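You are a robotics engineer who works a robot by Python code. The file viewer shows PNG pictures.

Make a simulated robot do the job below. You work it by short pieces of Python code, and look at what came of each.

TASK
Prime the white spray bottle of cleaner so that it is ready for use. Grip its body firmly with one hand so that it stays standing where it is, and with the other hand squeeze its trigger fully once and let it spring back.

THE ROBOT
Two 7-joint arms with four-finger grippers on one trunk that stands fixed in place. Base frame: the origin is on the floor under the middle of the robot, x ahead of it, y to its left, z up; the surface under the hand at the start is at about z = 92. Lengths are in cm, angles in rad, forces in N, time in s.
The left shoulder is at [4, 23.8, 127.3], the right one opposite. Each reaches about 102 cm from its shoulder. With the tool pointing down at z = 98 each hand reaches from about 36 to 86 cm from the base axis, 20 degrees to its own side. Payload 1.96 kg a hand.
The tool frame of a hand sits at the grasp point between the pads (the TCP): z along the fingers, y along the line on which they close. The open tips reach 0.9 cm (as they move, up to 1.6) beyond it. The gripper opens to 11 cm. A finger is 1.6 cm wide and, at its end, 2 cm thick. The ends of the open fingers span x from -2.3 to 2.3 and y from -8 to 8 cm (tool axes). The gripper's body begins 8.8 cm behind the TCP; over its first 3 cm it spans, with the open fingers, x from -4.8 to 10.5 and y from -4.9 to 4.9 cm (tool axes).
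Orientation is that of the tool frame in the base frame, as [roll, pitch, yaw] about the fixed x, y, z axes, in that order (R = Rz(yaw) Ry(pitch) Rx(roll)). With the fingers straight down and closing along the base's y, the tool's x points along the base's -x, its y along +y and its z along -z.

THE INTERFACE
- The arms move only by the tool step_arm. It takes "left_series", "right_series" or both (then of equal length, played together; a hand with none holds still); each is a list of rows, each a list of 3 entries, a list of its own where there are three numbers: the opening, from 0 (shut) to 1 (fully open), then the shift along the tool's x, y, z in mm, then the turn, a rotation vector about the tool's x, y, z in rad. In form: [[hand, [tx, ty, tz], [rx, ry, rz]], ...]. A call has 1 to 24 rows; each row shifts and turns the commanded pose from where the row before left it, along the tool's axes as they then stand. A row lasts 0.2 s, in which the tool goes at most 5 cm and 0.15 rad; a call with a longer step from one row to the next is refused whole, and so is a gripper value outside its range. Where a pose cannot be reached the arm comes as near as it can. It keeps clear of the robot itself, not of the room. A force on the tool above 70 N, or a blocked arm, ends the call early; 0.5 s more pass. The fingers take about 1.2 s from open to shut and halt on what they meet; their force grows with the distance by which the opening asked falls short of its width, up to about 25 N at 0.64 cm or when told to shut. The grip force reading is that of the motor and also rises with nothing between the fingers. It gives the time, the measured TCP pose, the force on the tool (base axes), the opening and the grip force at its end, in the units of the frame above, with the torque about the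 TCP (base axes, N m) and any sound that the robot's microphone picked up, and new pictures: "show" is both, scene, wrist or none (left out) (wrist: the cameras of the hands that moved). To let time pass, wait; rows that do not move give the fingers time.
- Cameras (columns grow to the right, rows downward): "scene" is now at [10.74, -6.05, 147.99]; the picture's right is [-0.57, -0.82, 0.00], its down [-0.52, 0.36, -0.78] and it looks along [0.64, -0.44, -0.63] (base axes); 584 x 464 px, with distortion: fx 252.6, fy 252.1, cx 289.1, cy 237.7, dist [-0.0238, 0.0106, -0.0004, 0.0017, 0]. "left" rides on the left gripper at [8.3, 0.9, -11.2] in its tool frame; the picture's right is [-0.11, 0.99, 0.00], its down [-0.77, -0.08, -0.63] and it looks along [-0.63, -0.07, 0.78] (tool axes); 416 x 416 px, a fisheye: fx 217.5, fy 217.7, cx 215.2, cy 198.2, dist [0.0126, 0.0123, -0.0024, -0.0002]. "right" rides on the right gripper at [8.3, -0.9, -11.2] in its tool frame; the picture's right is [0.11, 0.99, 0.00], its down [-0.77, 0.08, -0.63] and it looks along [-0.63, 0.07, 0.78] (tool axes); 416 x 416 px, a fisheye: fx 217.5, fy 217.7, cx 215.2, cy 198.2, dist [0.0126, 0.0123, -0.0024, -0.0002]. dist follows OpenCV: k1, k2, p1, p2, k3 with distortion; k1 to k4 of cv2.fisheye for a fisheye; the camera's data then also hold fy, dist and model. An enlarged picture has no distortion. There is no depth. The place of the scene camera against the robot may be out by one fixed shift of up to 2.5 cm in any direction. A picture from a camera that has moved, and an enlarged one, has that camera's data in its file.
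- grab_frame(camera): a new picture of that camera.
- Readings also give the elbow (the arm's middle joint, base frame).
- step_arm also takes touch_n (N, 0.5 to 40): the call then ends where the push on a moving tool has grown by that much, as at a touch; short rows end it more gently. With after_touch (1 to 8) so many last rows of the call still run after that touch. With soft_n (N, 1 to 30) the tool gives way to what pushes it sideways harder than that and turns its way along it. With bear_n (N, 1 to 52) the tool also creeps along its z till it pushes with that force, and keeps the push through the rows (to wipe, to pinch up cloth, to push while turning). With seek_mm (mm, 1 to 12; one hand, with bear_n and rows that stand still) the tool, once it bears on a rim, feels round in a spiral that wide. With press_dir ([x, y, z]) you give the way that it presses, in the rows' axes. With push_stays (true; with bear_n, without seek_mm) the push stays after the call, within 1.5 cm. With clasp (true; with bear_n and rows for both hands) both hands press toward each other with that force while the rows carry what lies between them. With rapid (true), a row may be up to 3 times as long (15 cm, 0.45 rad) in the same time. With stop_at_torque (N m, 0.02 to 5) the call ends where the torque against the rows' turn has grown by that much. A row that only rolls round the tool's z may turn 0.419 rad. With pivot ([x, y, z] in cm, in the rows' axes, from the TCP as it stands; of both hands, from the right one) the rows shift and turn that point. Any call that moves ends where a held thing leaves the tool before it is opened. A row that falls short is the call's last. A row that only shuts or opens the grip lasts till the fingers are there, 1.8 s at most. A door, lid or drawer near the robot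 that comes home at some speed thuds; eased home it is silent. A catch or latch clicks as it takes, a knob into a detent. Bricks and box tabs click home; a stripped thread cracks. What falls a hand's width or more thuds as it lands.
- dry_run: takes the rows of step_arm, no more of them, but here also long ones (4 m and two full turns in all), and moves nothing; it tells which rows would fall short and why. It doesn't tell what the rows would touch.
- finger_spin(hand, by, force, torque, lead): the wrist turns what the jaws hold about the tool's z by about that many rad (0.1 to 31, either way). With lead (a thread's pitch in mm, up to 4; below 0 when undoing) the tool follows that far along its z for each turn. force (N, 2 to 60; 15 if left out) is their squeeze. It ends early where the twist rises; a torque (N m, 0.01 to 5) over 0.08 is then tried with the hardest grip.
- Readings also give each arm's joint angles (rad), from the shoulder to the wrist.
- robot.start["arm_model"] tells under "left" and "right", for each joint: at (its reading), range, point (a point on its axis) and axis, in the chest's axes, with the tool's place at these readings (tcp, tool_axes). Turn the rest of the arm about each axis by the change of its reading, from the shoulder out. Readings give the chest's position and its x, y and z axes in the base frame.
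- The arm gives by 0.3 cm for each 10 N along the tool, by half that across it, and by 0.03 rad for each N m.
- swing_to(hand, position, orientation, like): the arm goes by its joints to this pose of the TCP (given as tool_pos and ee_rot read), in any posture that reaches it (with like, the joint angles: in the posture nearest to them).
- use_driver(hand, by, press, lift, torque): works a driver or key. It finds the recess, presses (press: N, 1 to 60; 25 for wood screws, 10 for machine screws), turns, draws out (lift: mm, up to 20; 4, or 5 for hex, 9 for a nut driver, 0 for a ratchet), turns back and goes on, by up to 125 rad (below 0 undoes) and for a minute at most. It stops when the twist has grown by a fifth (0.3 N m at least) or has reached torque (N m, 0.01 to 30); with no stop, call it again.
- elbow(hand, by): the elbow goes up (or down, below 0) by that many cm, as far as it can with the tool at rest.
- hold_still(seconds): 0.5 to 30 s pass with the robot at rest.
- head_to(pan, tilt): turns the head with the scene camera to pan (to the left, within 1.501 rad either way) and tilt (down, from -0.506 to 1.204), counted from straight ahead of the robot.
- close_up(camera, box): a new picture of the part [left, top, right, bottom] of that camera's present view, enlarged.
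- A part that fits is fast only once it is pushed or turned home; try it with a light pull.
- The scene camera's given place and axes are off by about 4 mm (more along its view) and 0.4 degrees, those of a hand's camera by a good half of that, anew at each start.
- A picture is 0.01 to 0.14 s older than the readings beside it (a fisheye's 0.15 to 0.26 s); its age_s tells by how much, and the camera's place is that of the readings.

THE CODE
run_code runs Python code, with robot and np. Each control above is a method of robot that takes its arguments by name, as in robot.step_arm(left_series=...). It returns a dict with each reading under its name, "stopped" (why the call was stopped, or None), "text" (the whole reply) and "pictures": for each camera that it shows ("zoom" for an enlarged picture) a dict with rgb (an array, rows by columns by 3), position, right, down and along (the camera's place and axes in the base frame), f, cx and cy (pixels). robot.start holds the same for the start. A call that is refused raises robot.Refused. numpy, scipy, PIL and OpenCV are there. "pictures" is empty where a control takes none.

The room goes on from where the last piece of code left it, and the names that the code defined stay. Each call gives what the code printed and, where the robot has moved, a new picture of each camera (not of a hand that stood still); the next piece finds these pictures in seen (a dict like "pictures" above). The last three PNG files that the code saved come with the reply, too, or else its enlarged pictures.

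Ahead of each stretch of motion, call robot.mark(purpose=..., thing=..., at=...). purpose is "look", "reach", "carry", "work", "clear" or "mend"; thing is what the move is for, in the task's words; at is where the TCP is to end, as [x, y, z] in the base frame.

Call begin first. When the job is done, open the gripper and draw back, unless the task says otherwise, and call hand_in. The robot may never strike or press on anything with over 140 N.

Request:
begin()

```text
The code runs in /workdir/runs/start0.
time: 0.0
left_tool_pos: [44.68, -1.55, 118.7]
left_ee_rot: [-3.139, -0.001, 2.757]
left_force: [-0.2, 0.1, 0.0]
left_torque: [0.01, 0.02, 0.02]
left_width: 11.0
left_gripper_force: 0.0
left_joint angles: [1.957, 0.283, -1.632, 1.96, -1.761, 1.778, -2.431]
left_elbow: [44.53, 32.98, 143.34]
right_tool_pos: [43.18, -49.06, 125.02]
right_ee_rot: [3.141, -0.001, 2.752]
right_force: [-0.5, 0.1, 0.3]
right_torque: [-0.01, -0.01, 0.0]
right_width: 10.98
right_gripper_force: 0.1
right_joint angles: [1.778, -0.241, 1.232, 1.93, 0.358, 2.351, 0.883]
right_elbow: [46.69, -16.11, 137.46]
chest position: [-0.06, -0.08, 127.24]
chest axes: [[1.0, 0.0, 0.0], [0.0, 1.0, 0.0], [0.0, 0.0, 1.0]]
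head pan, tilt: [-0.606, 0.677]
at 0 s; pictures: scene, right, left
```

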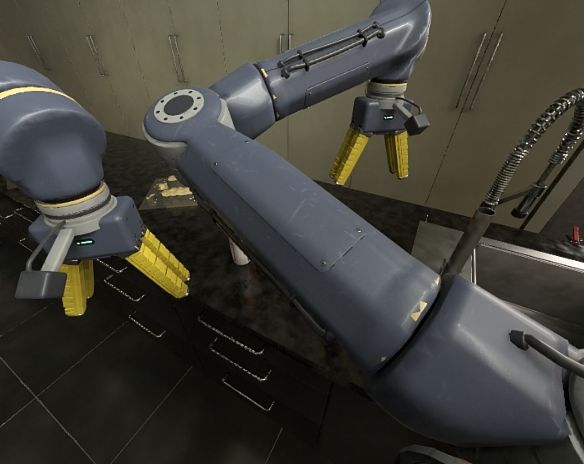

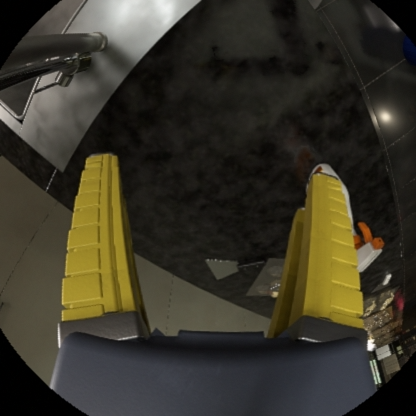

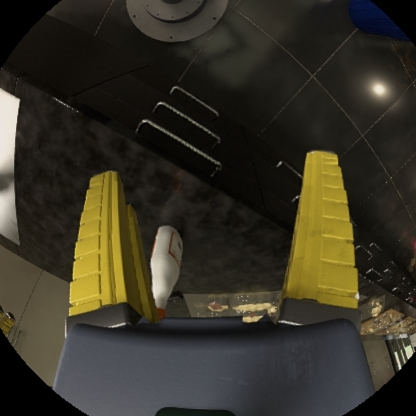

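```python
s=robot.start
print(s.keys())
print(s['arm_model'])
for k,v in s['pictures'].items():
    print(k,{a:b for a,b in v.items() if a!='rgb'})
from PIL import Image
z1=robot.close_up(camera='left',box=[120,210,230,330])
z2=robot.close_up(camera='right',box=[285,150,405,290])
z3=robot.close_up(camera='scene',box=[180,190,300,300])
print(z1['text'])
print({a:b for a,b in z1['pictures']['zoom'].items() if a!='rgb'})
```

```text
dict_keys(['stopped', 'text', 'time', 'left_tool_pos', 'left_ee_rot', 'left_force', 'left_torque', 'left_width', 'left_gripper_force', 'left_joint angles', 'left_elbow', 'right_tool_pos', 'right_ee_rot', 'right_force', 'right_torque', 'right_width', 'right_gripper_force', 'right_joint angles', 'right_elbow', 'chest position', 'chest axes', 'head pan, tilt', 'pictures', 'arm_model'])
{'left': {'at': [1.95721, 0.28187, -1.63241, 1.9607, -1.76104, 1.77936, -2.43072], 'range': [[-1.15192, 2.96706], [-0.40143, 2.56563], [-2.56563, 2.56563], [0.03491, 2.51327], [-2.86234, 2.86234], [-2.86234, 2.86234], [-3.00197, 3.00197]], 'point': [[4.0, 16.11, 0.0], [4.0, 23.83, 0.0], [15.81, 27.52, 4.81], [44.3, 32.97, 16.18], [46.51, 21.71, 16.32], [44.67, -1.47, 14.13], [44.66, -1.48, 8.63]], 'axis': [[0.0, -1.0, 0.0], [-0.3769, 0.0, 0.9262], [-0.8897, -0.2782, -0.3621], [0.3603, 0.0592, -0.9309], [0.0788, 0.9925, 0.0936], [0.7708, 0.3956, 0.4994], [0.0004, 0.0013, 1.0]], 'slides': [False, False, False, False, False, False, False], 'tcp': [44.66, -1.5, -8.65], 'tool_axes': [[-0.9263, 0.3767, -0.0001], [0.3767, 0.9263, -0.0013], [-0.0004, -0.0013, -1.0]]}, 'right': {'at': [1.77832, -0.24051, 1.23133, 1.92964, 0.35832, 2.35113, 0.88314], 'range': [[-1.15192, 2.96706], [-0.40143, 2.56563], [-2.56563, 2.56563], [0.03491, 2.51327], [-2.86234, 2.86234], [-2.86234, 2.86234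], [-3.00197, 3.00197]], 'point': [[4.0, -16.11, 0.0], [4.0, -23.83, 0.0], [16.62, -20.67, 2.66], [46.56, -16.32, 10.09], [47.56, -26.99, 14.19], [43.07, -48.97, 20.69], [43.08, -48.98, 15.19]], 'axis': [[0.0, -1.0, 0.0], [0.206, 0.0, -0.9785], [0.9504, 0.2382, 0.2001], [0.2719, -0.3234, -0.9064], [-0.1922, -0.9411, 0.2781], [0.4106, -0.7629, -0.4993], [0.0004, -0.0009, -1.0]], 'slides': [False, False, False, False, False, False, False], 'tcp': [43.08, -48.99, -2.09], 'tool_axes': [[-0.9252, 0.3795, -0.0007], [0.3795, 0.9252, -0.0007], [0.0004, -0.0009, -1.0]]}}
scene {'position': array([ 10.74,  -6.05, 147.99]), 'right': array([-0.5692, -0.8222,  0.    ]), 'down': array([-0.5152,  0.3567, -0.7793]), 'along': array([ 0.6408, -0.4436, -0.6266]), 'f': 252.6, 'cx': 289.1, 'cy': 237.7, 'fy': 252.1, 'dist': array([-0.0238,  0.0106, -0.0004,  0.0017,  0.    ]), 'model': 'radial', 'age_s': 0.05}
right {'position': array([ 35.08, -46.72, 136.43]), 'right': array([ 0.28  ,  0.96  , -0.0021]), 'down': array([ 0.7456, -0.2161,  0.6304]), 'along': array([ 0.6047, -0.1781, -0.7763]), 'f': 217.5, 'cx': 215.2, 'cy': 198.2, 'fy': 217.7, 'dist': array([ 0.0126,  0.0123, -0.0024, -0.0002]), 'model': 'fisheye', 'age_s': 0.213}
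left {'position': array([ 37.24,   2.39, 129.95]), 'right': array([ 0.4731,  0.8809, -0.    ]), 'down': array([ 0.6847, -0.3678,  0.6292]), 'along': array([ 0.5543, -0.2977, -0.7773]), 'f': 217.5, 'cx': 215.2, 'cy': 198.2, 'fy': 217.7, 'dist': array([ 0.0126,  0.0123, -0.0024, -0.0002]), 'model': 'fisheye', 'age_s': 0.218}
2.79 times; it has an f, cx and cy of its own
{'position': array([ 37.24,   2.39, 129.95]), 'right': array([ 0.4731,  0.8809, -0.    ]), 'down': array([ 0.6847, -0.3678,  0.6292]), 'along': array([ 0.5543, -0.2977, -0.7773]), 'f': 607.1, 'cx': 346.6, 'cy': -33.1, 'age_s': 0.218}
at 0 s; pictures: 002_zoom.png, 003_zoom.png, 004_zoom.png
```

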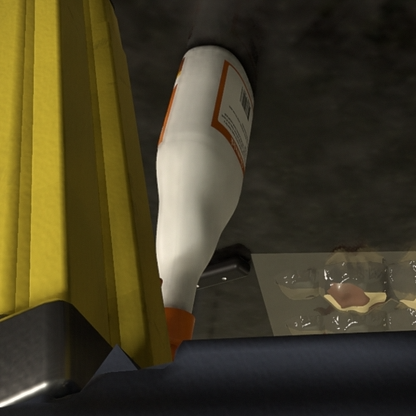

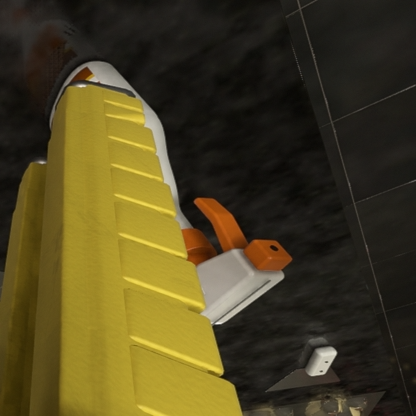

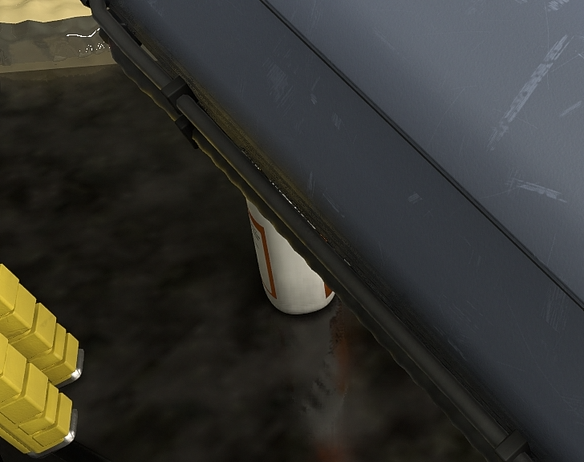

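```python
import cv2
from scipy.spatial.transform import Rotation as Rot
def ray(p,u,v):
    m=p.get('model')
    if m=='fisheye':
        K=np.array([[p['f'],0,p['cx']],[0,p['fy'],p['cy']],[0,0,1]])
        xd=(u-p['cx'])/p['f']; yd=(v-p['cy'])/p['fy']; rd=np.hypot(xd,yd); k=p['dist']; t=rd
        for i in range(30): t=rd/(1+k[0]*t**2+k[1]*t**4+k[2]*t**6+k[3]*t**8)
        d=np.sin(t)*(xd*p['right']+yd*p['down'])/max(rd,1e-9)+np.cos(t)*p['along']
    else:
        if m=='radial':
            K=np.array([[p['f'],0,p['cx']],[0,p['fy'],p['cy']],[0,0,1]])
            x,y=cv2.undistortPoints(np.array([[[u,v]]],float),K,p['dist'])[0,0]
        else: x=(u-p['cx'])/p['f']; y=(v-p['cy'])/p['f']
        d=x*p['right']+y*p['down']+p['along']
    return np.array(p['position'],float), d/np.linalg.norm(d)
def onz(p,u,v,z):
    o,d=ray(p,u,v); return o+d*(z-o[2])/d[2]
def tri(*obs):
    A=np.zeros((3,3));b=np.zeros(3);rs=[ray(*o) for o in obs]
    for o,d in rs:
        M=np.eye(3)-np.outer(d,d);A+=M;b+=M@o
    x=np.linalg.solve(A,b)
    return x.round(2),[round(float(np.linalg.norm(np.cross(x-o,d))),2) for o,d in rs]
def proj(p,X):
    X=np.atleast_2d(X)-p['position']; x=X@p['right'];y=X@p['down'];z=X@p['along']
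    m=p.get('model')
    if m=='fisheye':
        r=np.hypot(x,y);t=np.arctan2(r,z);k=p['dist'];td=t*(1+k[0]*t**2+k[1]*t**4+k[2]*t**6+k[3]*t**8)
        return np.c_[p['cx']+p['f']*td*x/r,p['cy']+p['fy']*td*y/r]
    if m=='radial':
        K=np.array([[p['f'],0,p['cx']],[0,p['fy'],p['cy']],[0,0,1]])
        return cv2.projectPoints(np.c_[x,y,z],np.zeros(3),np.zeros(3),K,p['dist'])[0][:,0]
    return np.c_[p['cx']+p['f']*x/z,p['cy']+p['f']*y/z]
L0,R0,S0=[z['pictures']['zoom'] for z in (z1,z2,z3)]
for uv in [(270,303),(300,314),(332,300)]: print('S',onz(S0,*uv,92))
for uv in [(184,55),(210,45),(240,62),(254,95)]: print('L',onz(L0,*uv,92))
for uv in [(52,110),(65,75),(95,62),(120,75)]: print('R',onz(R0,*uv,92))
for z in (110,113,116,119):
    print(z,'collar',onz(L0,180,318,z),onz(R0,195,245,z),'nozzle',onz(R0,273,248,z),'tip',onz(R0,200,200,z))
sc=s['pictures']['scene']
for uv in [(190,297),(360,383),(0,200),(462,268),(140,207),(420,222)]: print(uv,onz(sc,*uv,92))
z4=robot.close_up(camera='right',box=[340,210,400,280])
z5=robot.close_up(camera='left',box=[150,260,300,340])
```

```text
S [ 67.60479352 -24.39040527  92.        ]
S [ 65.25078449 -25.732799    92.        ]
S [ 65.22194764 -28.40194864  92.        ]
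L [ 66.39156077 -30.08390326  92.        ]
L [ 66.44724861 -27.21443884  92.        ]
L [ 69.58457079 -26.12489974  92.        ]
L [ 74.13463339 -27.61906447  92.        ]
R [ 72.18412805 -32.21384413  92.        ]
R [ 67.51041165 -30.74781514  92.        ]
R [ 66.69136097 -27.5434408   92.        ]
R [ 69.2598402  -24.72150068  92.        ]
110 collar [ 76.8317379  -33.90551736 110.        ] [ 76.97894823 -25.36182841 110.        ] nozzle [ 79.50801083 -18.2290496  110.        ] tip [ 70.40932847 -26.07791829 110.        ]
113 collar [ 70.8780931  -28.44754483 113.        ] [ 72.22310847 -27.78613846 113.        ] nozzle [ 74.46510381 -21.46298267 113.        ] tip [ 66.39918903 -28.42094686 113.        ]
116 collar [ 64.9244483  -22.98957229 116.        ] [ 67.46726872 -30.21044852 116.        ] nozzle [ 69.42219679 -24.69691575 116.        ] tip [ 62.38904959 -30.76397543 116.        ]
119 collar [ 58.97080351 -17.53159976 119.        ] [ 62.71142897 -32.63475858 119.        ] nozzle [ 64.37928978 -27.93084883 119.        ] tip [ 58.37891015 -33.107004   119.        ]
(190, 297) [62.07797734 -8.41803462 92.        ]
(360, 383) [ 20.12549469 -30.34490946  92.        ]
(0, 200) [162.9592309   44.71728241  92.        ]
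(462, 268) [ 25.22386216 -81.08537557  92.        ]
(140, 207) [120.78936717  -5.73379971  92.        ]
(420, 222) [ 47.27120492 -92.58068401  92.        ]
at 0 s; pictures: 005_zoom.png, 006_zoom.png
```

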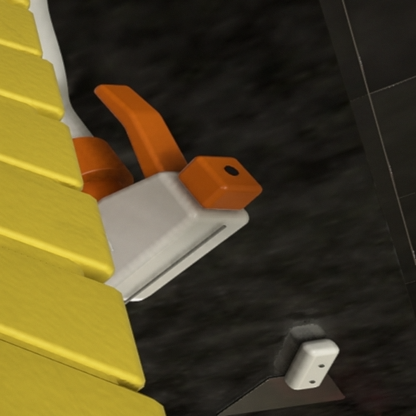

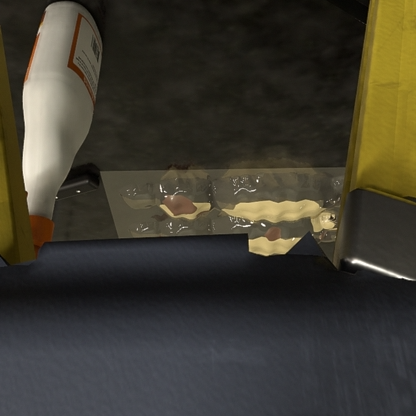

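```python
rc=s['pictures']['right']; lc=s['pictures']['left']
def big(p,name,k=2,g=0.7):
    im=(255*(p['rgb']/255.)**g).astype(np.uint8)
    Image.fromarray(cv2.resize(im,None,fx=k,fy=k,interpolation=cv2.INTER_CUBIC)).save(name)
big(sc,'a.png');big(rc,'b.png');big(lc,'c.png')
print('tap base',onz(rc,102,42,92), tri((rc,102,42),(sc,445,285)))
print('spout',tri((rc,62,80),(sc,517,213)))
AM=s['arm_model']; CH=np.array(s['chest position'])
def fk(side,q):
    m=AM[side];R=np.eye(3);t=np.zeros(3);pts=[];ax=[]
    for i in range(7):
        p=np.array(m['point'][i]);a=np.array(m['axis'][i]);a=a/np.linalg.norm(a)
        pts.append(R@p+t+CH);ax.append(R@a)
        Ri=Rot.from_rotvec(a*(q[i]-m['at'][i])).as_matrix()
        t=R@(p-Ri@p)+t;R=R@Ri
    return R@np.array(m['tcp'])+t+CH,R@np.array(m['tool_axes']).T,np.array(pts),np.array(ax)
print(fk('left',s['left_joint angles'])[:2], Rot.from_euler('xyz',s['left_ee_rot']).as_matrix())
```

```text
tap base [ 25.09940004 -67.32728168  92.        ] (array([ 24.7 , -67.17,  93.79]), [0.96, 0.96])
spout (array([ 25.46, -64.24, 118.44]), [6.99, 6.99])
(array([ 44.65677494,  -1.58007858, 118.61489686]), array([[-9.26523616e-01,  3.76149868e-01,  4.70983231e-05],
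       [ 3.76147434e-01,  9.26519372e-01, -3.38761399e-03],
       [-1.29869627e-03, -3.06611872e-03, -9.99995186e-01]])) [[-0.92695087  0.37517791 -0.00189966]
 [ 0.37518139  0.9269492  -0.00202808]
 [ 0.001      -0.00259265 -0.99999614]]
at 0 s; pictures: a.png, b.png, c.png
```

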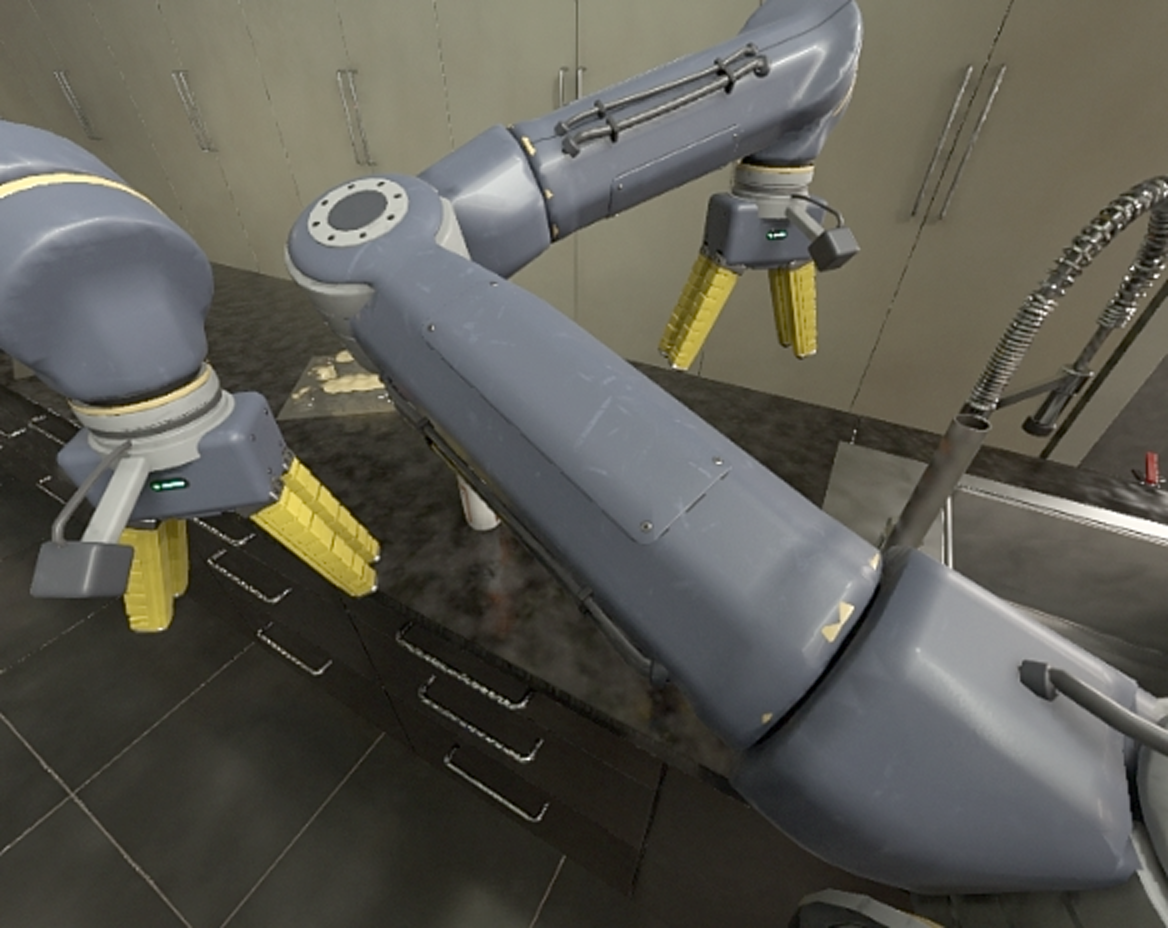

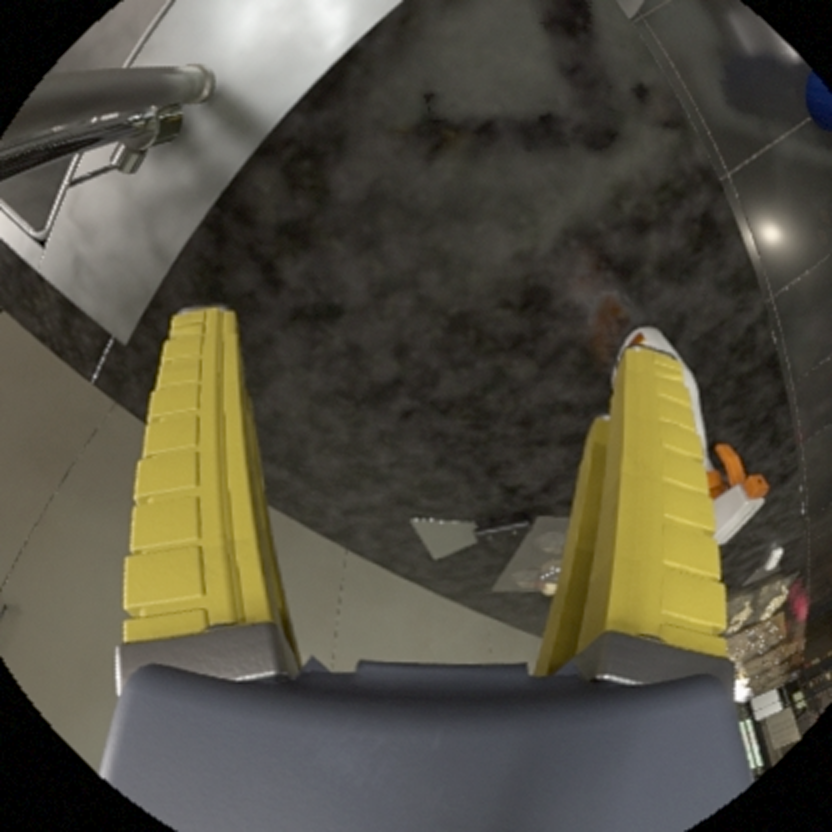

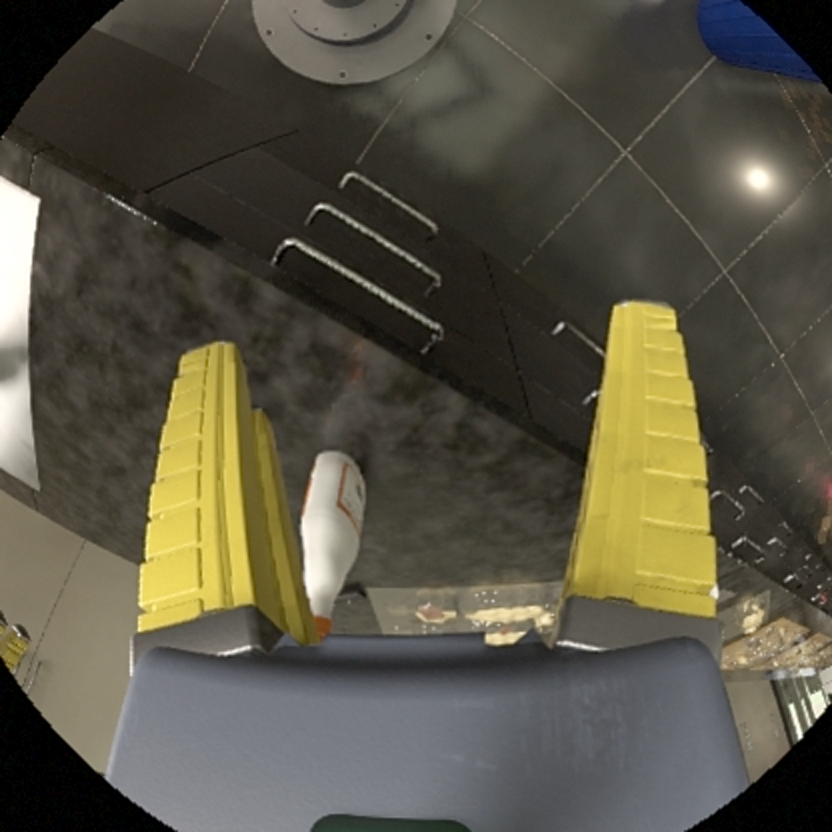

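```python
from scipy.spatial.transform import Slerp
def frame(head,pitch,xup=True):
    h,p=np.radians([head,pitch]);z=np.array([np.cos(h)*np.cos(p),np.sin(h)*np.cos(p),-np.sin(p)])
    x=np.array([np.cos(h)*np.sin(p),np.sin(h)*np.sin(p),np.cos(p)])*(1 if xup else -1)
    return np.c_[x,np.cross(z,x),z]
def pose(r,side): return np.array(r[side+'_tool_pos'],float),Rot.from_euler('xyz',r[side+'_ee_rot']).as_matrix()
def path(p0,Ra,p1,Rb,n,via=None,ease=0.6):
    sl=Slerp([0,1],Rot.from_matrix([Ra,Rb]));out=[]
    for i in range(1,n+1):
        t=i/n;t=min(1,(1-ease)*t+ease*(3*t*t-2*t**3))
        p=p0+(p1-p0)*t if via is None else (1-t)**2*p0+2*t*(1-t)*np.array(via)+t*t*p1
        out.append((p,sl(t).as_matrix()))
    return out
def rows(p0,Ra,ps,g):
    out=[];g=np.broadcast_to(g,len(ps))
    for (p,R),gi in zip(ps,g):
        out.append([float(gi),(Ra.T@(p-p0)*10).tolist(),Rot.from_matrix(Ra.T@R).as_rotvec().tolist()]);p0,Ra=p,R
    return out
def iksim(side,q,ps):
    q=np.array(q,float);rg=np.array(AM[side]['range'])
    for k,(p,R) in enumerate(ps):
        for it in range(30):
            t,Rc,pts,ax=fk(side,q);e=np.r_[(p-t)/100,Rot.from_matrix(R@Rc.T).as_rotvec()*.3]
            J=np.r_[np.cross(ax,t-pts).T/100,ax.T*.3];q=np.clip(q+J.T@np.linalg.solve(J@J.T+1e-5*np.eye(6),e),rg[:,0],rg[:,1])
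        if k%3==2 or k==len(ps)-1: print(k,q.round(2),'elb',pts[3].round(0),'wr',pts[5].round(0),round(np.linalg.norm(e),4))
    return q
pl,Rl=pose(s,'left');pr,Rr=pose(s,'right')
B=np.array([70.5,-28.7,100.5])
RL=frame(-21,25,False);RR=frame(69,10,True)
PL=B-14*RL[:,2];PR=np.array([69.3,-28.2,114.])-13*RR[:,2]+[0,0,2]
print(PL,PR)
pathL=path(pl,Rl,PL,RL,20,via=[47,-17,113]);pathR=path(pr,Rr,PR,RR,20,via=[58,-50,123])
iksim('left',s['left_joint angles'],pathL+[(B,RL)]);iksim('right',s['right_joint angles'],pathR+[(np.array([69.3,-28.2,114.]),RR)])
d=robot.dry_run(left_series=rows(pl,Rl,pathL+[(B,RL)],1),right_series=rows(pr,Rr,pathR+[(np.array([69.3,-28.2,114.]),RR)],1))
print(d)
```

```text
[ 58.65444305 -24.15291671 106.41665566] [ 64.71199404 -40.15216415 118.25742631]
2 [ 1.95  0.23 -1.63  1.98 -1.85  1.72 -2.32] elb [ 45.  31. 143.] wr [ 43.  -4. 140.] 0.0
5 [ 1.93  0.16 -1.66  2.01 -2.03  1.64 -2.15] elb [ 45.  27. 142.] wr [ 41.  -6. 138.] 0.0
8 [ 1.91  0.06 -1.72  2.01 -2.29  1.58 -1.96] elb [ 46.  23. 141.] wr [ 38.  -9. 134.] 0.0
11 [ 1.88 -0.03 -1.82  1.99 -2.58  1.56 -1.79] elb [ 46.  19. 140.] wr [ 37. -12. 128.] 0.0
14 [ 1.83 -0.12 -1.93  1.92 -2.86  1.56 -1.66] elb [ 46.  15. 137.] wr [ 38. -15. 123.] 0.0
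17 [ 2.05 -0.35 -2.27  1.83 -2.86  1.31 -1.13] elb [ 41.   6. 144.] wr [ 39. -16. 118.] 0.0037
20 [ 1.76 -0.4  -2.39  1.27 -2.86  1.02 -1.21] elb [ 44.   4. 132.] wr [ 52. -21. 110.] 0.0126
2 [ 1.82 -0.19  1.34  1.77  0.23  2.48  1.02] elb [ 46. -19. 139.] wr [ 47. -52. 147.] 0.0
5 [ 1.9  -0.09  1.54  1.55  0.04  2.69  1.21] elb [ 46. -23. 142.] wr [ 52. -57. 145.] 0.0
8 [ 2.    0.05  1.83  1.35 -0.11  2.86  1.52] elb [ 44. -29. 145.] wr [ 56. -62. 141.] 0.0
11 [ 2.04  0.19  2.11  1.24 -0.03  2.86  1.96] elb [ 43. -35. 145.] wr [ 58. -64. 135.] 0.0
14 [2.02 0.24 2.25 1.26 0.16 2.86 2.25] elb [ 43. -37. 144.] wr [ 58. -64. 129.] 0.0
17 [1.98 0.23 2.31 1.35 0.35 2.86 2.42] elb [ 44. -36. 142.] wr [ 57. -62. 124.] 0.0
20 [ 1.84 -0.05  2.28  1.46  0.74  2.86  2.54] elb [ 47. -24. 137.] wr [ 61. -49. 118.] 0.0
{'stopped': None, 'text': "left hand would fall short: row 19, 20, 21 (row 19: the arm would meet the robot's body; short by 0.9 cm and 0.035 rad; another posture of the arm reaches the last pose)", 'left hand would fall short': "row 19, 20, 21 (row 19: the arm would meet the robot's body; short by 0.9 cm and 0.035 rad; another posture of the arm reaches the last pose)", 'pictures': {}}
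at 0 s; pictures: scene
```

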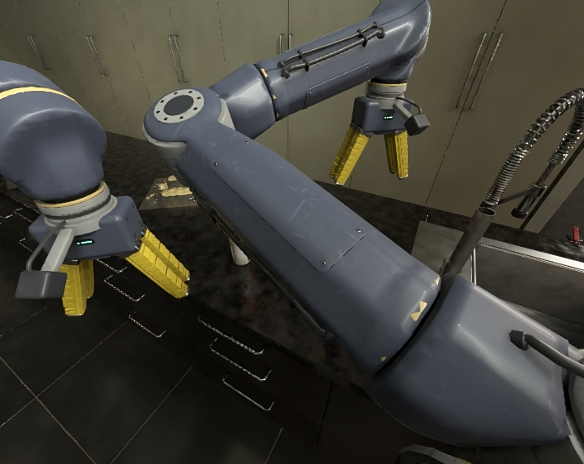

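```python
from scipy.optimize import least_squares
def ikall(side,p,R,n=60,seed=0,show=True):
    rg=np.array(AM[side]['range']);rs=np.random.RandomState(seed);sol=[]
    def f(q):
        t,Rc,_,_=fk(side,q);return np.r_[(p-t)/100,Rot.from_matrix(R@Rc.T).as_rotvec()*.3]
    for i in range(n):
        q0=rg[:,0]+(rg[:,1]-rg[:,0])*(.05+.9*rs.rand(7))
        r=least_squares(f,q0,bounds=(rg[:,0],rg[:,1]),max_nfev=25)
        if r.cost<1e-7: sol.append(r.x)
    keep=[]
    for q in sorted(sol,key=lambda q:(q[5]>0,q[2])):
        if all(np.abs(q-k).max()>.25 for k in keep): keep.append(q)
    if show:
        for q in keep: print(q.round(2),fk(side,q)[2][3].round(0))
    return keep
import time;t0=time.time()
print('L body cam under');ikall('left',B,RL,25)
print('R trig');ikall('right',np.array([69.3,-28.2,114.]),RR,25)
print('L trig');ikall('left',np.array([69.3,-28.2,114.]),frame(-111,10),15)
print(time.time()-t0)
print(robot.dry_run(left_series=rows(pl,Rl,pathL+[(B,RL)],1))['text'])
```

```text
L body cam under
[ 1.47 -0.23 -1.93  1.27  0.66 -1.24  2.08] [ 46.  11. 122.]
[ 0.97 -0.23 -1.21  1.27  0.28 -1.33  1.42] [ 40.  11. 104.]
[ 0.8  -0.32 -0.93  1.27  0.1  -1.28  1.12] [ 35.   7. 100.]
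R trig
[ 1.6   1.02 -1.87  1.46 -2.83 -0.89  1.59] [ 30. -60. 127.]
[ 1.6   1.02 -1.87  1.46 -0.15  0.88 -2.02] [ 30. -60. 127.]
[ 1.16  1.01 -1.17  1.46 -0.74  0.96 -1.63] [ 28. -60. 118.]
[ 0.99  0.95 -0.88  1.46 -0.99  1.05 -1.5 ] [ 28. -58. 114.]
[ 0.72  0.51  0.    1.46 -1.95  1.73 -1.43] [ 32. -46. 100.]
L trig
3.13055419921875
left hand would fall short: row 6, 7, 8, 9, 10, 11, 12, 13, 14, 15, 16, 17, 18, 19, 20, 21 (row 6: the arm would meet the other arm; short by 0.3 cm and 0.017 rad; another posture of the arm reaches the last pose)
at 0 s; pictures: scene
```

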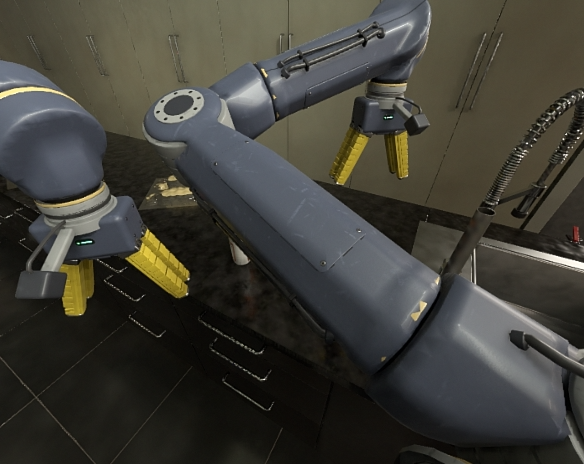

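```python
T=np.array([69.3,-28.2,114.])
for h,pt in [(62,0),(69,0),(76,0),(69,10),(76,10),(82,10),(69,20)]:
    R=frame(h,pt);P=T-11*R[:,2]
    ps=path(pr,Rr,P,R,18,via=[57,-50,122])+[(T-5*R[:,2],R),(T,R)]
    print(h,pt,robot.dry_run(right_series=rows(pr,Rr,ps,1))['text'])
```

```text
62 0 every row is in reach
69 0 every row is in reach
76 0 every row is in reach
69 10 every row is in reach
76 10 every row is in reach
82 10 every row is in reach
69 20 every row is in reach
at 0 s; pictures: scene
```

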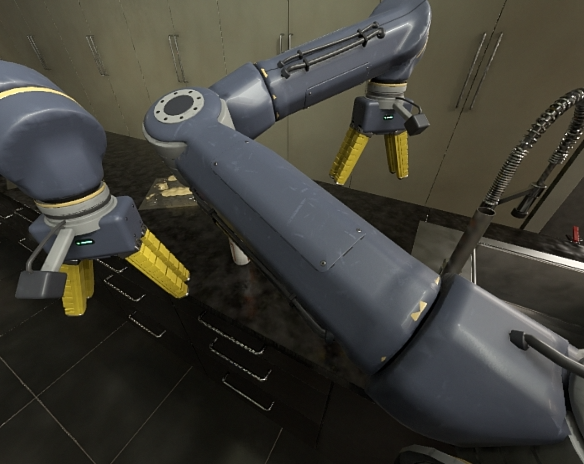

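```python
RR=frame(69,5);PR=T-11*RR[:,2]
ps=path(pr,Rr,PR,RR,20,via=[57,-50,122])
robot.mark(purpose='reach',thing='trigger of the white spray bottle',at=PR.round(1).tolist())
r=robot.step_arm(right_series=rows(pr,Rr,ps,1),show='both');print(r['text'])
```

```text
time: 4.5
left_tool_pos: [44.67, -1.57, 118.71]
left_ee_rot: [-3.139, -0.001, 2.757]
left_force: [0.5, 0.5, -0.8]
left_torque: [0.02, -0.03, -0.03]
left_width: 11.0
left_gripper_force: 0.1
left_joint angles: [1.958, 0.281, -1.632, 1.96, -1.761, 1.78, -2.431]
left_elbow: [44.53, 32.98, 143.34]
right_tool_pos: [65.29, -38.4, 115.18]
right_ee_rot: [3.089, -1.484, 1.263]
right_force: [-0.6, -0.7, 0.5]
right_torque: [-0.02, -0.02, 0.0]
right_width: 10.98
right_gripper_force: 0.1
right_joint angles: [1.92, 0.237, 2.433, 1.393, 0.503, 2.81, 2.48]
right_elbow: [44.7, -36.41, 139.44]
right joints allow a turn about the tool's z of: [0.524, -5.76]
chest position: [-0.07, -0.09, 127.24]
chest axes: [[1.0, -0.0001, 0.0001], [0.0001, 1.0, 0.0001], [-0.0001, -0.0001, 1.0]]
head pan, tilt: [-0.606, 0.677]
at 4 s; pictures: scene, right
```

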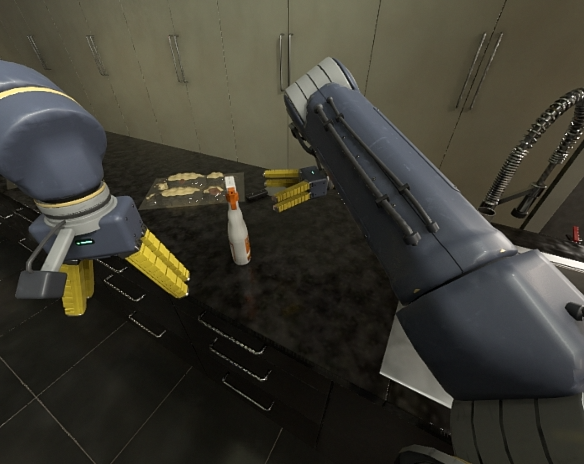

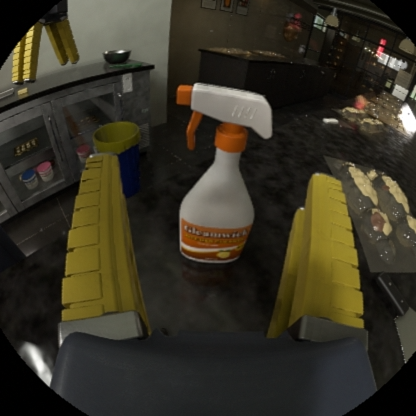

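```python
r1=r
S1=robot.close_up(camera='scene',box=[175,168,305,272])['pictures']['zoom']
R1=robot.close_up(camera='right',box=[165,60,285,180])['pictures']['zoom']
R1b=robot.close_up(camera='right',box=[120,75,320,275])['pictures']['zoom']
big(S1,'a.png');big(R1,'b.png');big(R1b,'c.png')
```

```text
at 4 s; pictures: a.png, b.png, c.png
```

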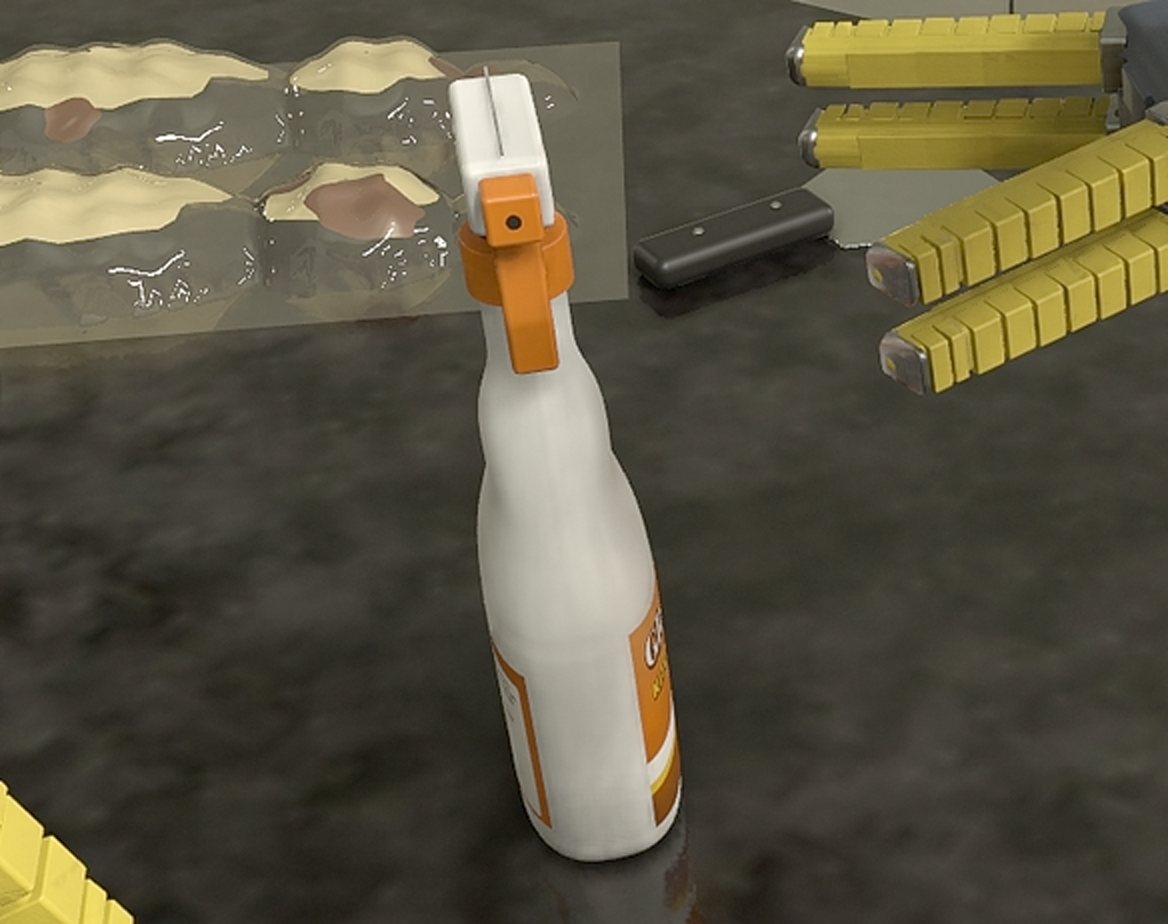

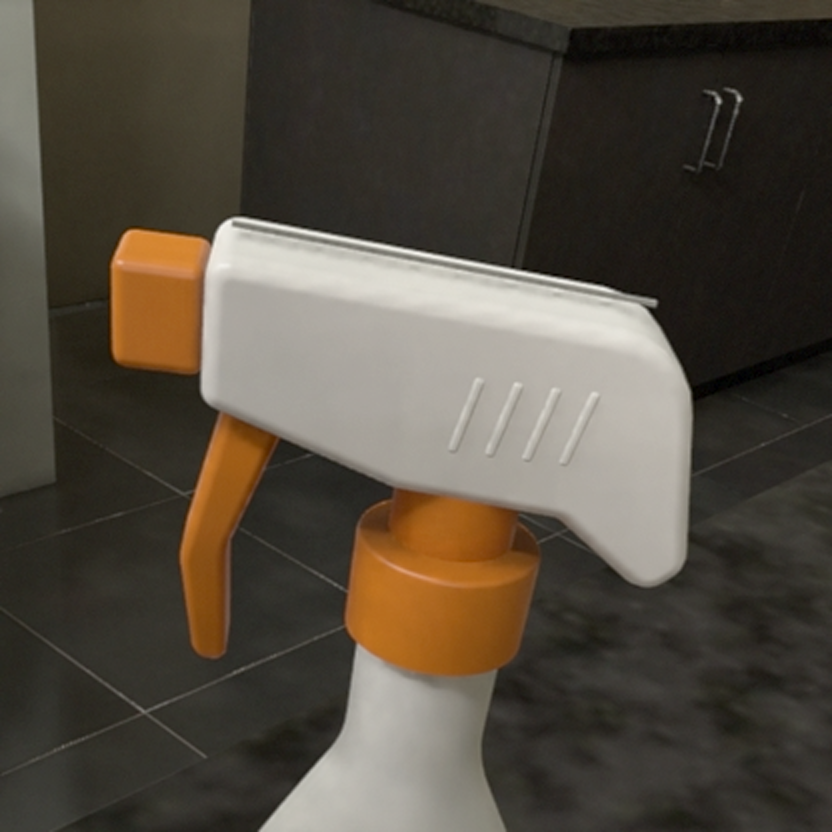

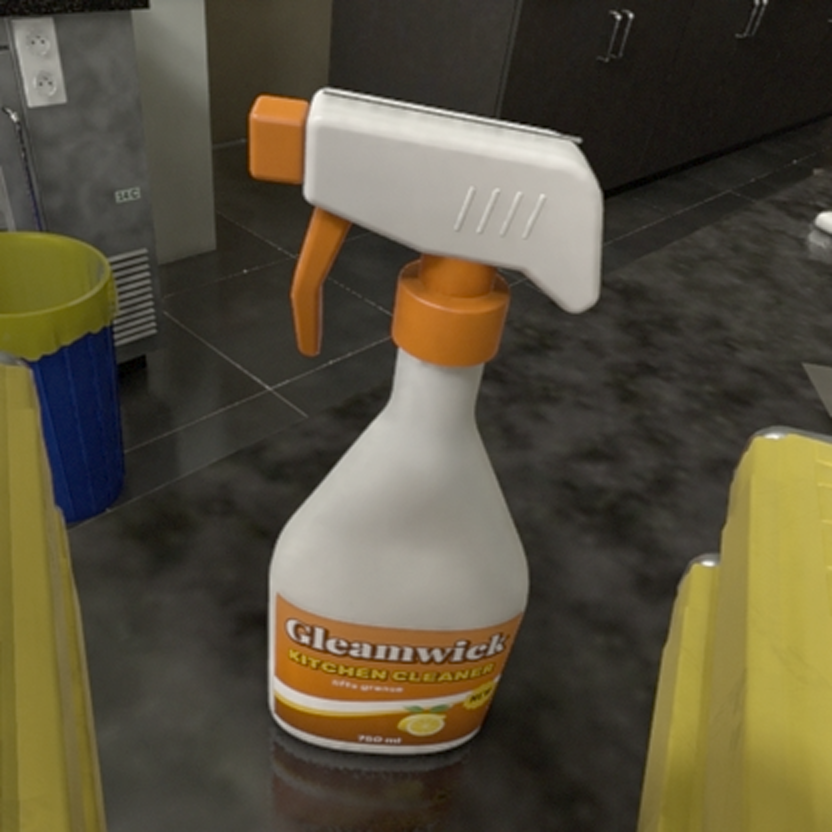

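```python
Z4=z4['pictures']['zoom']
def h2(p,u,v): return (p,(u-.5)/2,(v-.5)/2)
F={'noz':[(Z4,231,171),h2(R1,117,288),h2(S1,513,222)],
   'tip':[(Z4,111,88),h2(R1,204,650),h2(S1,535,371)],
   'seamF':[(Z4,224,227),h2(R1,233,223),h2(S1,502,155)]}
for k,o in F.items():
    x,e=tri(*o[:2]);oo,d=ray(*o[2]);v=x-oo;print(k,x,e,'scene off',(v-d*(v@d)).round(2),tri(*o[1:]))
a=tri(h2(R1,233,223),h2(S1,502,155));b=tri(h2(R1,657,302),h2(S1,486,68));print(a,b,np.degrees(np.arctan2(*(b[0]-a[0])[[1,0]])))
print('collar',tri(h2(R1,443,580),(L0,174,328)),tri(h2(R1,443,580),h2(S1,516,256)))
```

```text
noz [ 65.11 -27.42 118.27] [0.27, 0.27] scene off [ 0.07 -1.25  0.95] (array([ 65.19, -26.16, 117.45]), [0.19, 0.19])
tip [ 66.46 -28.24 112.49] [0.45, 0.45] scene off [ 0.06 -1.62  1.  ] (array([ 66.81, -26.8 , 111.14]), [0.07, 0.07])
seamF [ 66.78 -27.98 119.42] [0.34, 0.34] scene off [ 0.04 -1.18  0.91] (array([ 66.93, -26.82, 118.62]), [0.18, 0.18])
(array([ 66.93, -26.82, 118.62]), [0.18, 0.18]) (array([ 73.51, -29.2 , 118.18]), [0.21, 0.21]) -19.885165113855436
collar (array([ 70.82, -28.82, 113.47]), [0.1, 0.1]) (array([ 71.02, -28.25, 112.92]), [0.14, 0.14])
at 4 s; pictures: none, as the robot has not moved
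```

```python
pr1,Rr1=pose(r1,'right')
for (x,y),uv in zip([(1.5,6.5),(-1.5,6.5),(1.5,-6.5),(-1.5,-6.5)],[(797,62),(810,146),(890,274),(903,364)]):
    X=pr1+Rr1@[x,y,0.6];oo,d=ray(*h2(S1,*uv));v=X-oo;print(X.round(1),(v-d*(v@d)).round(2))
u=np.array([np.cos(np.radians(-20.5)),np.sin(np.radians(-20.5)),0]);n=np.array([-u[1],u[0],0])
C=np.array([70.82,-28.85,0])
def onpl(o,off=0):
    oo,d=ray(*o);X=oo+d*((C+n*off-oo)@n)/(d@n);return np.array([(X-C)@u,X[2]]).round(2)
for k,o,off in [('tipF',(R1,195,655),-.6),('tipB',(R1,222,657),-.6),('kneeF',(R1,180,562),-.6),('kneeB',(R1,229,540),-.6),('rootF',(R1,220,412),-.6),('rootB',(R1,278,437),-.6),
  ('nozBF',(R1,113,362),-.8),('shroudFB',(R1,203,402),-1.2),('shroudFT',(R1,212,262),-1.2),('shroudMid',(R1,400,488),-1.2),('shroudCrook',(R1,560,514),-1.2),('tail',(R1,645,587),-1.2),('tailB',(R1,686,560),-1.0),('backTop',(R1,691,400),0),
  ('colFT',(R1,358,528),0),('colBT',(R1,541,552),0),('colFB',(R1,346,615),0),('colBB',(R1,522,645),0),('neckF',(R1,343,728),0),('neckB',(R1,482,755),0),
  ('bodyF',(R1b,270,570),0),('bodyB',(R1b,529,590),0),('baseF',(R1b,270,710),0),('baseB',(R1b,482,728),0),('label top',(R1b,400,628),-2.9),('base',(R1b,380,754),-2.7)]:
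    print(k,onpl(h2(*o),off))
SL=robot.close_up(camera='scene',box=[0,170,200,330])['pictures']['zoom'];big(SL,'a.png')
```

```text
[ 71.6 -40.  116.7] [-0.15 -0.73  0.48]
[ 71.5 -40.3 113.7] [-0.1  -0.76  0.56]
[ 59.5 -35.4 116.6] [ 0.38 -0.49  1.  ]
[ 59.4 -35.7 113.6] [ 0.46 -0.52  1.05]
tipF [ -4.59 111.62]
tipB [ -4.08 111.63]
kneeF [ -4.91 113.51]
kneeB [ -4.05 114.03]
rootF [ -4.29 116.27]
rootB [ -3.31 115.96]
nozBF [ -6.01 116.95]
shroudFB [ -4.53 116.63]
shroudFT [ -4.46 118.69]
shroudMid [ -1.21 115.58]
shroudCrook [  1.56 115.43]
tail [  3.37 114.27]
tailB [  4.01 114.76]
backTop [  3.57 117.12]
colFT [ -1.76 114.23]
colBT [  1.65 114.14]
colFB [ -1.78 112.45]
colBB [  1.71 112.19]
neckF [ -1.56 109.87]
neckB [  1.42 109.52]
bodyF [ -5.67 100.74]
bodyB [  5.43 100.73]
baseF [-5.71 89.89]
baseB [ 5.58 89.44]
label top [ -0.22 101.15]
base [-1.000e-02  9.093e+01]
at 4 s; pictures: a.png
```

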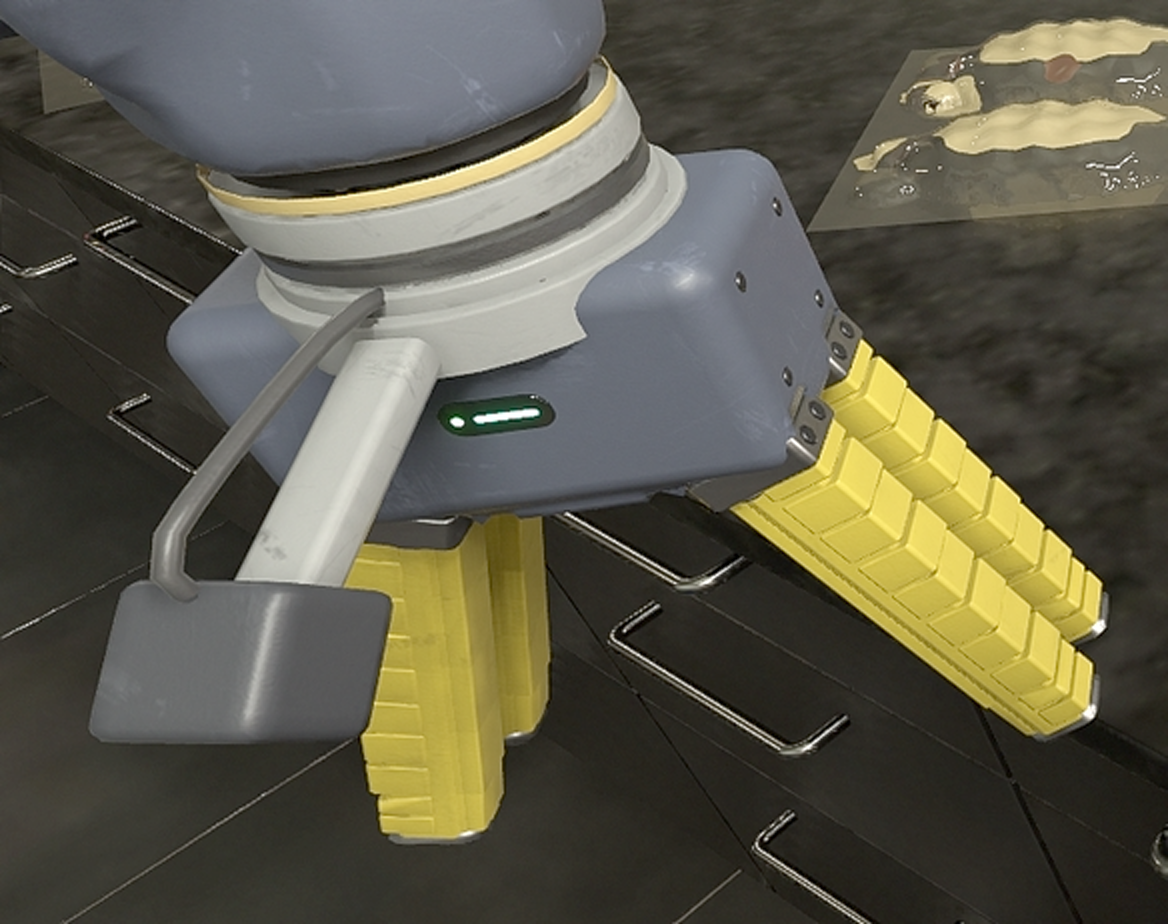

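```python
pl,Rl=pose(r1,'left')
for pt,z0 in [(22,99),(28,98),(35,96.5)]:
  for back in (9,):
    R=frame(-20.5,pt,False);G=C-0.5*u+[0,0,z0];P=G-back*R[:,2]
    ps=path(pl,Rl,P,R,16,via=[50,-19,112])+[(G-4*R[:,2],R),(G,R)]
    print(pt,robot.dry_run(left_series=rows(pl,Rl,ps,1))['text'])
RL=frame(-20.5,22,False);G=C-0.5*u+[0,0,99];PL=G-11*RL[:,2]
print('stage',PL);k1=ikall('left',PL,RL,50)
print('grip');k2=ikall('left',G,RL,50)
Sc=dict(S1);Sc['position']=S1['position']+np.array([0.15,-0.62,0.77])
for uv in [(478,540),(654,560),(524,805),(681,800),(605,862)]:
    oo,d=ray(*h2(Sc,*uv));X=oo+d*((C-oo)@u)/(d@u);print(uv,((X-C)@n).round(2),X[2].round(1))
for z in (91,91.5,92):
    X=onz(*h2(Sc,605,862),z);Y=onz(*h2(R1b,380,754),z);W=onz(L0,210,45,z);print(z,[(round((P-C)@u,2),round((P-C)@n,2)) for P in (X,Y,W)])
```

```text
22 left hand would fall short: row 14, 15, 16 (row 14: the arm would meet the robot's body; short by 1.0 cm and 0.035 rad; another posture of the arm reaches the last pose)
28 left hand would fall short: row 16 (row 16: the arm would meet the robot's body; short by 0.4 cm and 0.017 rad; another posture of the arm reaches the last pose)
35 every row is in reach
stage [ 60.79852327 -25.10312338 103.12067253]
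[ 1.27 -0.09 -1.68  1.68  0.61 -1.72  2.09] [ 46.  16. 114.]
[ 1.06 -0.09 -1.45  1.68  0.46 -1.72  1.81] [ 42.  16. 106.]
[ 0.75 -0.19 -1.12  1.68  0.21 -1.63  1.37] [34. 13. 97.]
[ 0.59 -0.28 -0.95  1.68  0.07 -1.53  1.12] [29.  9. 94.]
[ 0.45 -0.39 -0.79  1.68 -0.06 -1.42  0.86] [24.  5. 92.]
[ 1.05 -0.09 -1.44  1.68  2.54  1.72 -2.39] [ 42.  16. 106.]
grip
[ 1.26 -0.19 -1.7   1.26  0.44 -1.3   1.92] [ 45.  12. 114.]
[ 1.03 -0.2  -1.37  1.26  0.26 -1.3   1.6 ] [ 41.  12. 106.]
[ 0.84 -0.27 -1.07  1.26  0.07 -1.24  1.29] [ 36.   9. 100.]
[ 0.66 -0.39 -0.79  1.26 -0.11 -1.13  0.96] [30.  5. 97.]
[ 1.09 -0.19 -1.45  1.26  2.72  1.3  -2.19] [ 42.  12. 108.]
(478, 540) 2.84 103.1
(654, 560) -3.0 101.1
(524, 805) 3.0 90.6
(681, 800) -2.84 89.5
(605, 862) 0.39 86.9
91 [(np.float64(-4.22), np.float64(0.35)), (np.float64(-0.02), np.float64(-2.74)), (np.float64(-3.67), np.float64(-0.46))]
91.5 [(np.float64(-4.74), np.float64(0.34)), (np.float64(-0.07), np.float64(-3.02)), (np.float64(-4.17), np.float64(-0.23))]
92 [(np.float64(-5.26), np.float64(0.34)), (np.float64(-0.11), np.float64(-3.29)), (np.float64(-4.67), np.float64(0.0))]
at 4 s; pictures: scene
```

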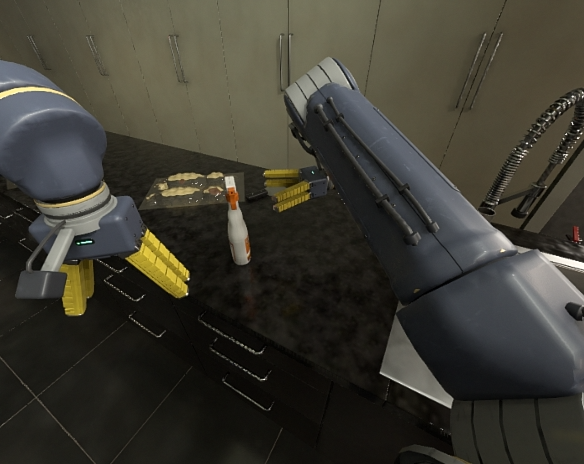

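```python
RL=frame(-20.5,28,False);G=C+[0,0,98.]
def bez(p0,c1,c2,p1,t): return (1-t)**3*p0+3*t*(1-t)**2*c1+3*t*t*(1-t)*c2+t**3*p1
sl=Slerp([0,1],Rot.from_matrix([Rl,RL]));psL=[]
for i in range(1,23):
    t=i/22;t=min(1,.25*t+.75*(3*t*t-2*t**3))
    psL.append((bez(pl,np.array([48,-13,115.]),G-17*RL[:,2],G,t),sl(1-(1-t)**1.25).as_matrix()))
def un(X): return np.array([(X-C)@u,(X-C)@n,X[2]]).round(1)
for p,R in psL[5::2]: print(un(p),'fing',un(p+R@[-2.3,-8,1]),un(p+R@[2.3,-5.5,1]),'cam',un(p+R@[10.5,0,-11]),'top',un(p+R@[-4.8,0,-8.8]))
print(un(pr1+Rr1@[-2.3,-6,1]))
rwL=rows(pl,Rl,psL,1)
print(robot.dry_run(left_series=rwL)['text'])
```

```text
[-29.1  10.9 115.8] fing [-26.8   2.8 115.5] [-31.1   5.4 114.2] cam [-42.1  11.2 123.6] top [-26.8  10.8 125.6]
[-25.9   8.3 113.8] fing [-23.5   0.2 113.8] [-27.7   2.8 112. ] cam [-39.9   8.5 119.7] top [-25.    8.2 123.8]
[-22.1   5.8 111.3] fing [-19.7  -2.3 111.7] [-23.6   0.3 109.2] cam [-36.8   5.9 115.1] top [-22.6   5.7 121.3]
[-17.8   3.6 108.5] fing [-15.5  -4.4 109.2] [-19.   -1.9 106.3] cam [-32.9   3.7 110.2] top [-19.8   3.6 118.4]
[-13.3   1.9 105.7] fing [-11.   -6.1 106.7] [-14.1  -3.6 103.3] cam [-28.5   2.  105.4] top [-16.5   1.9 115.2]
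[ -8.8   0.8 103. ] fing [ -6.7  -7.2 104.2] [ -9.4  -4.7 100.5] cam [-23.9   0.9 101.1] top [-13.    0.8 112.1]
[ -4.9   0.2 100.7] fing [ -2.8  -7.8 102.1] [-5.3 -5.3 98.2] cam [-19.8   0.3  97.6] top [ -9.8   0.2 109.4]
[-1.8  0.  99. ] fing [  0.2  -8.  100.5] [-2.  -5.5 96.5] cam [-16.5   0.   95.1] top [ -7.1   0.  107.4]
[ 0.  0. 98.] fing [ 2.  -8.  99.6] [-0.2 -5.5 95.5] cam [-14.6   0.   93.9] top [ -5.5  -0.  106.4]
[ -7.8 -10.1 112.8]
every row is in reach
at 4 s; pictures: scene
```

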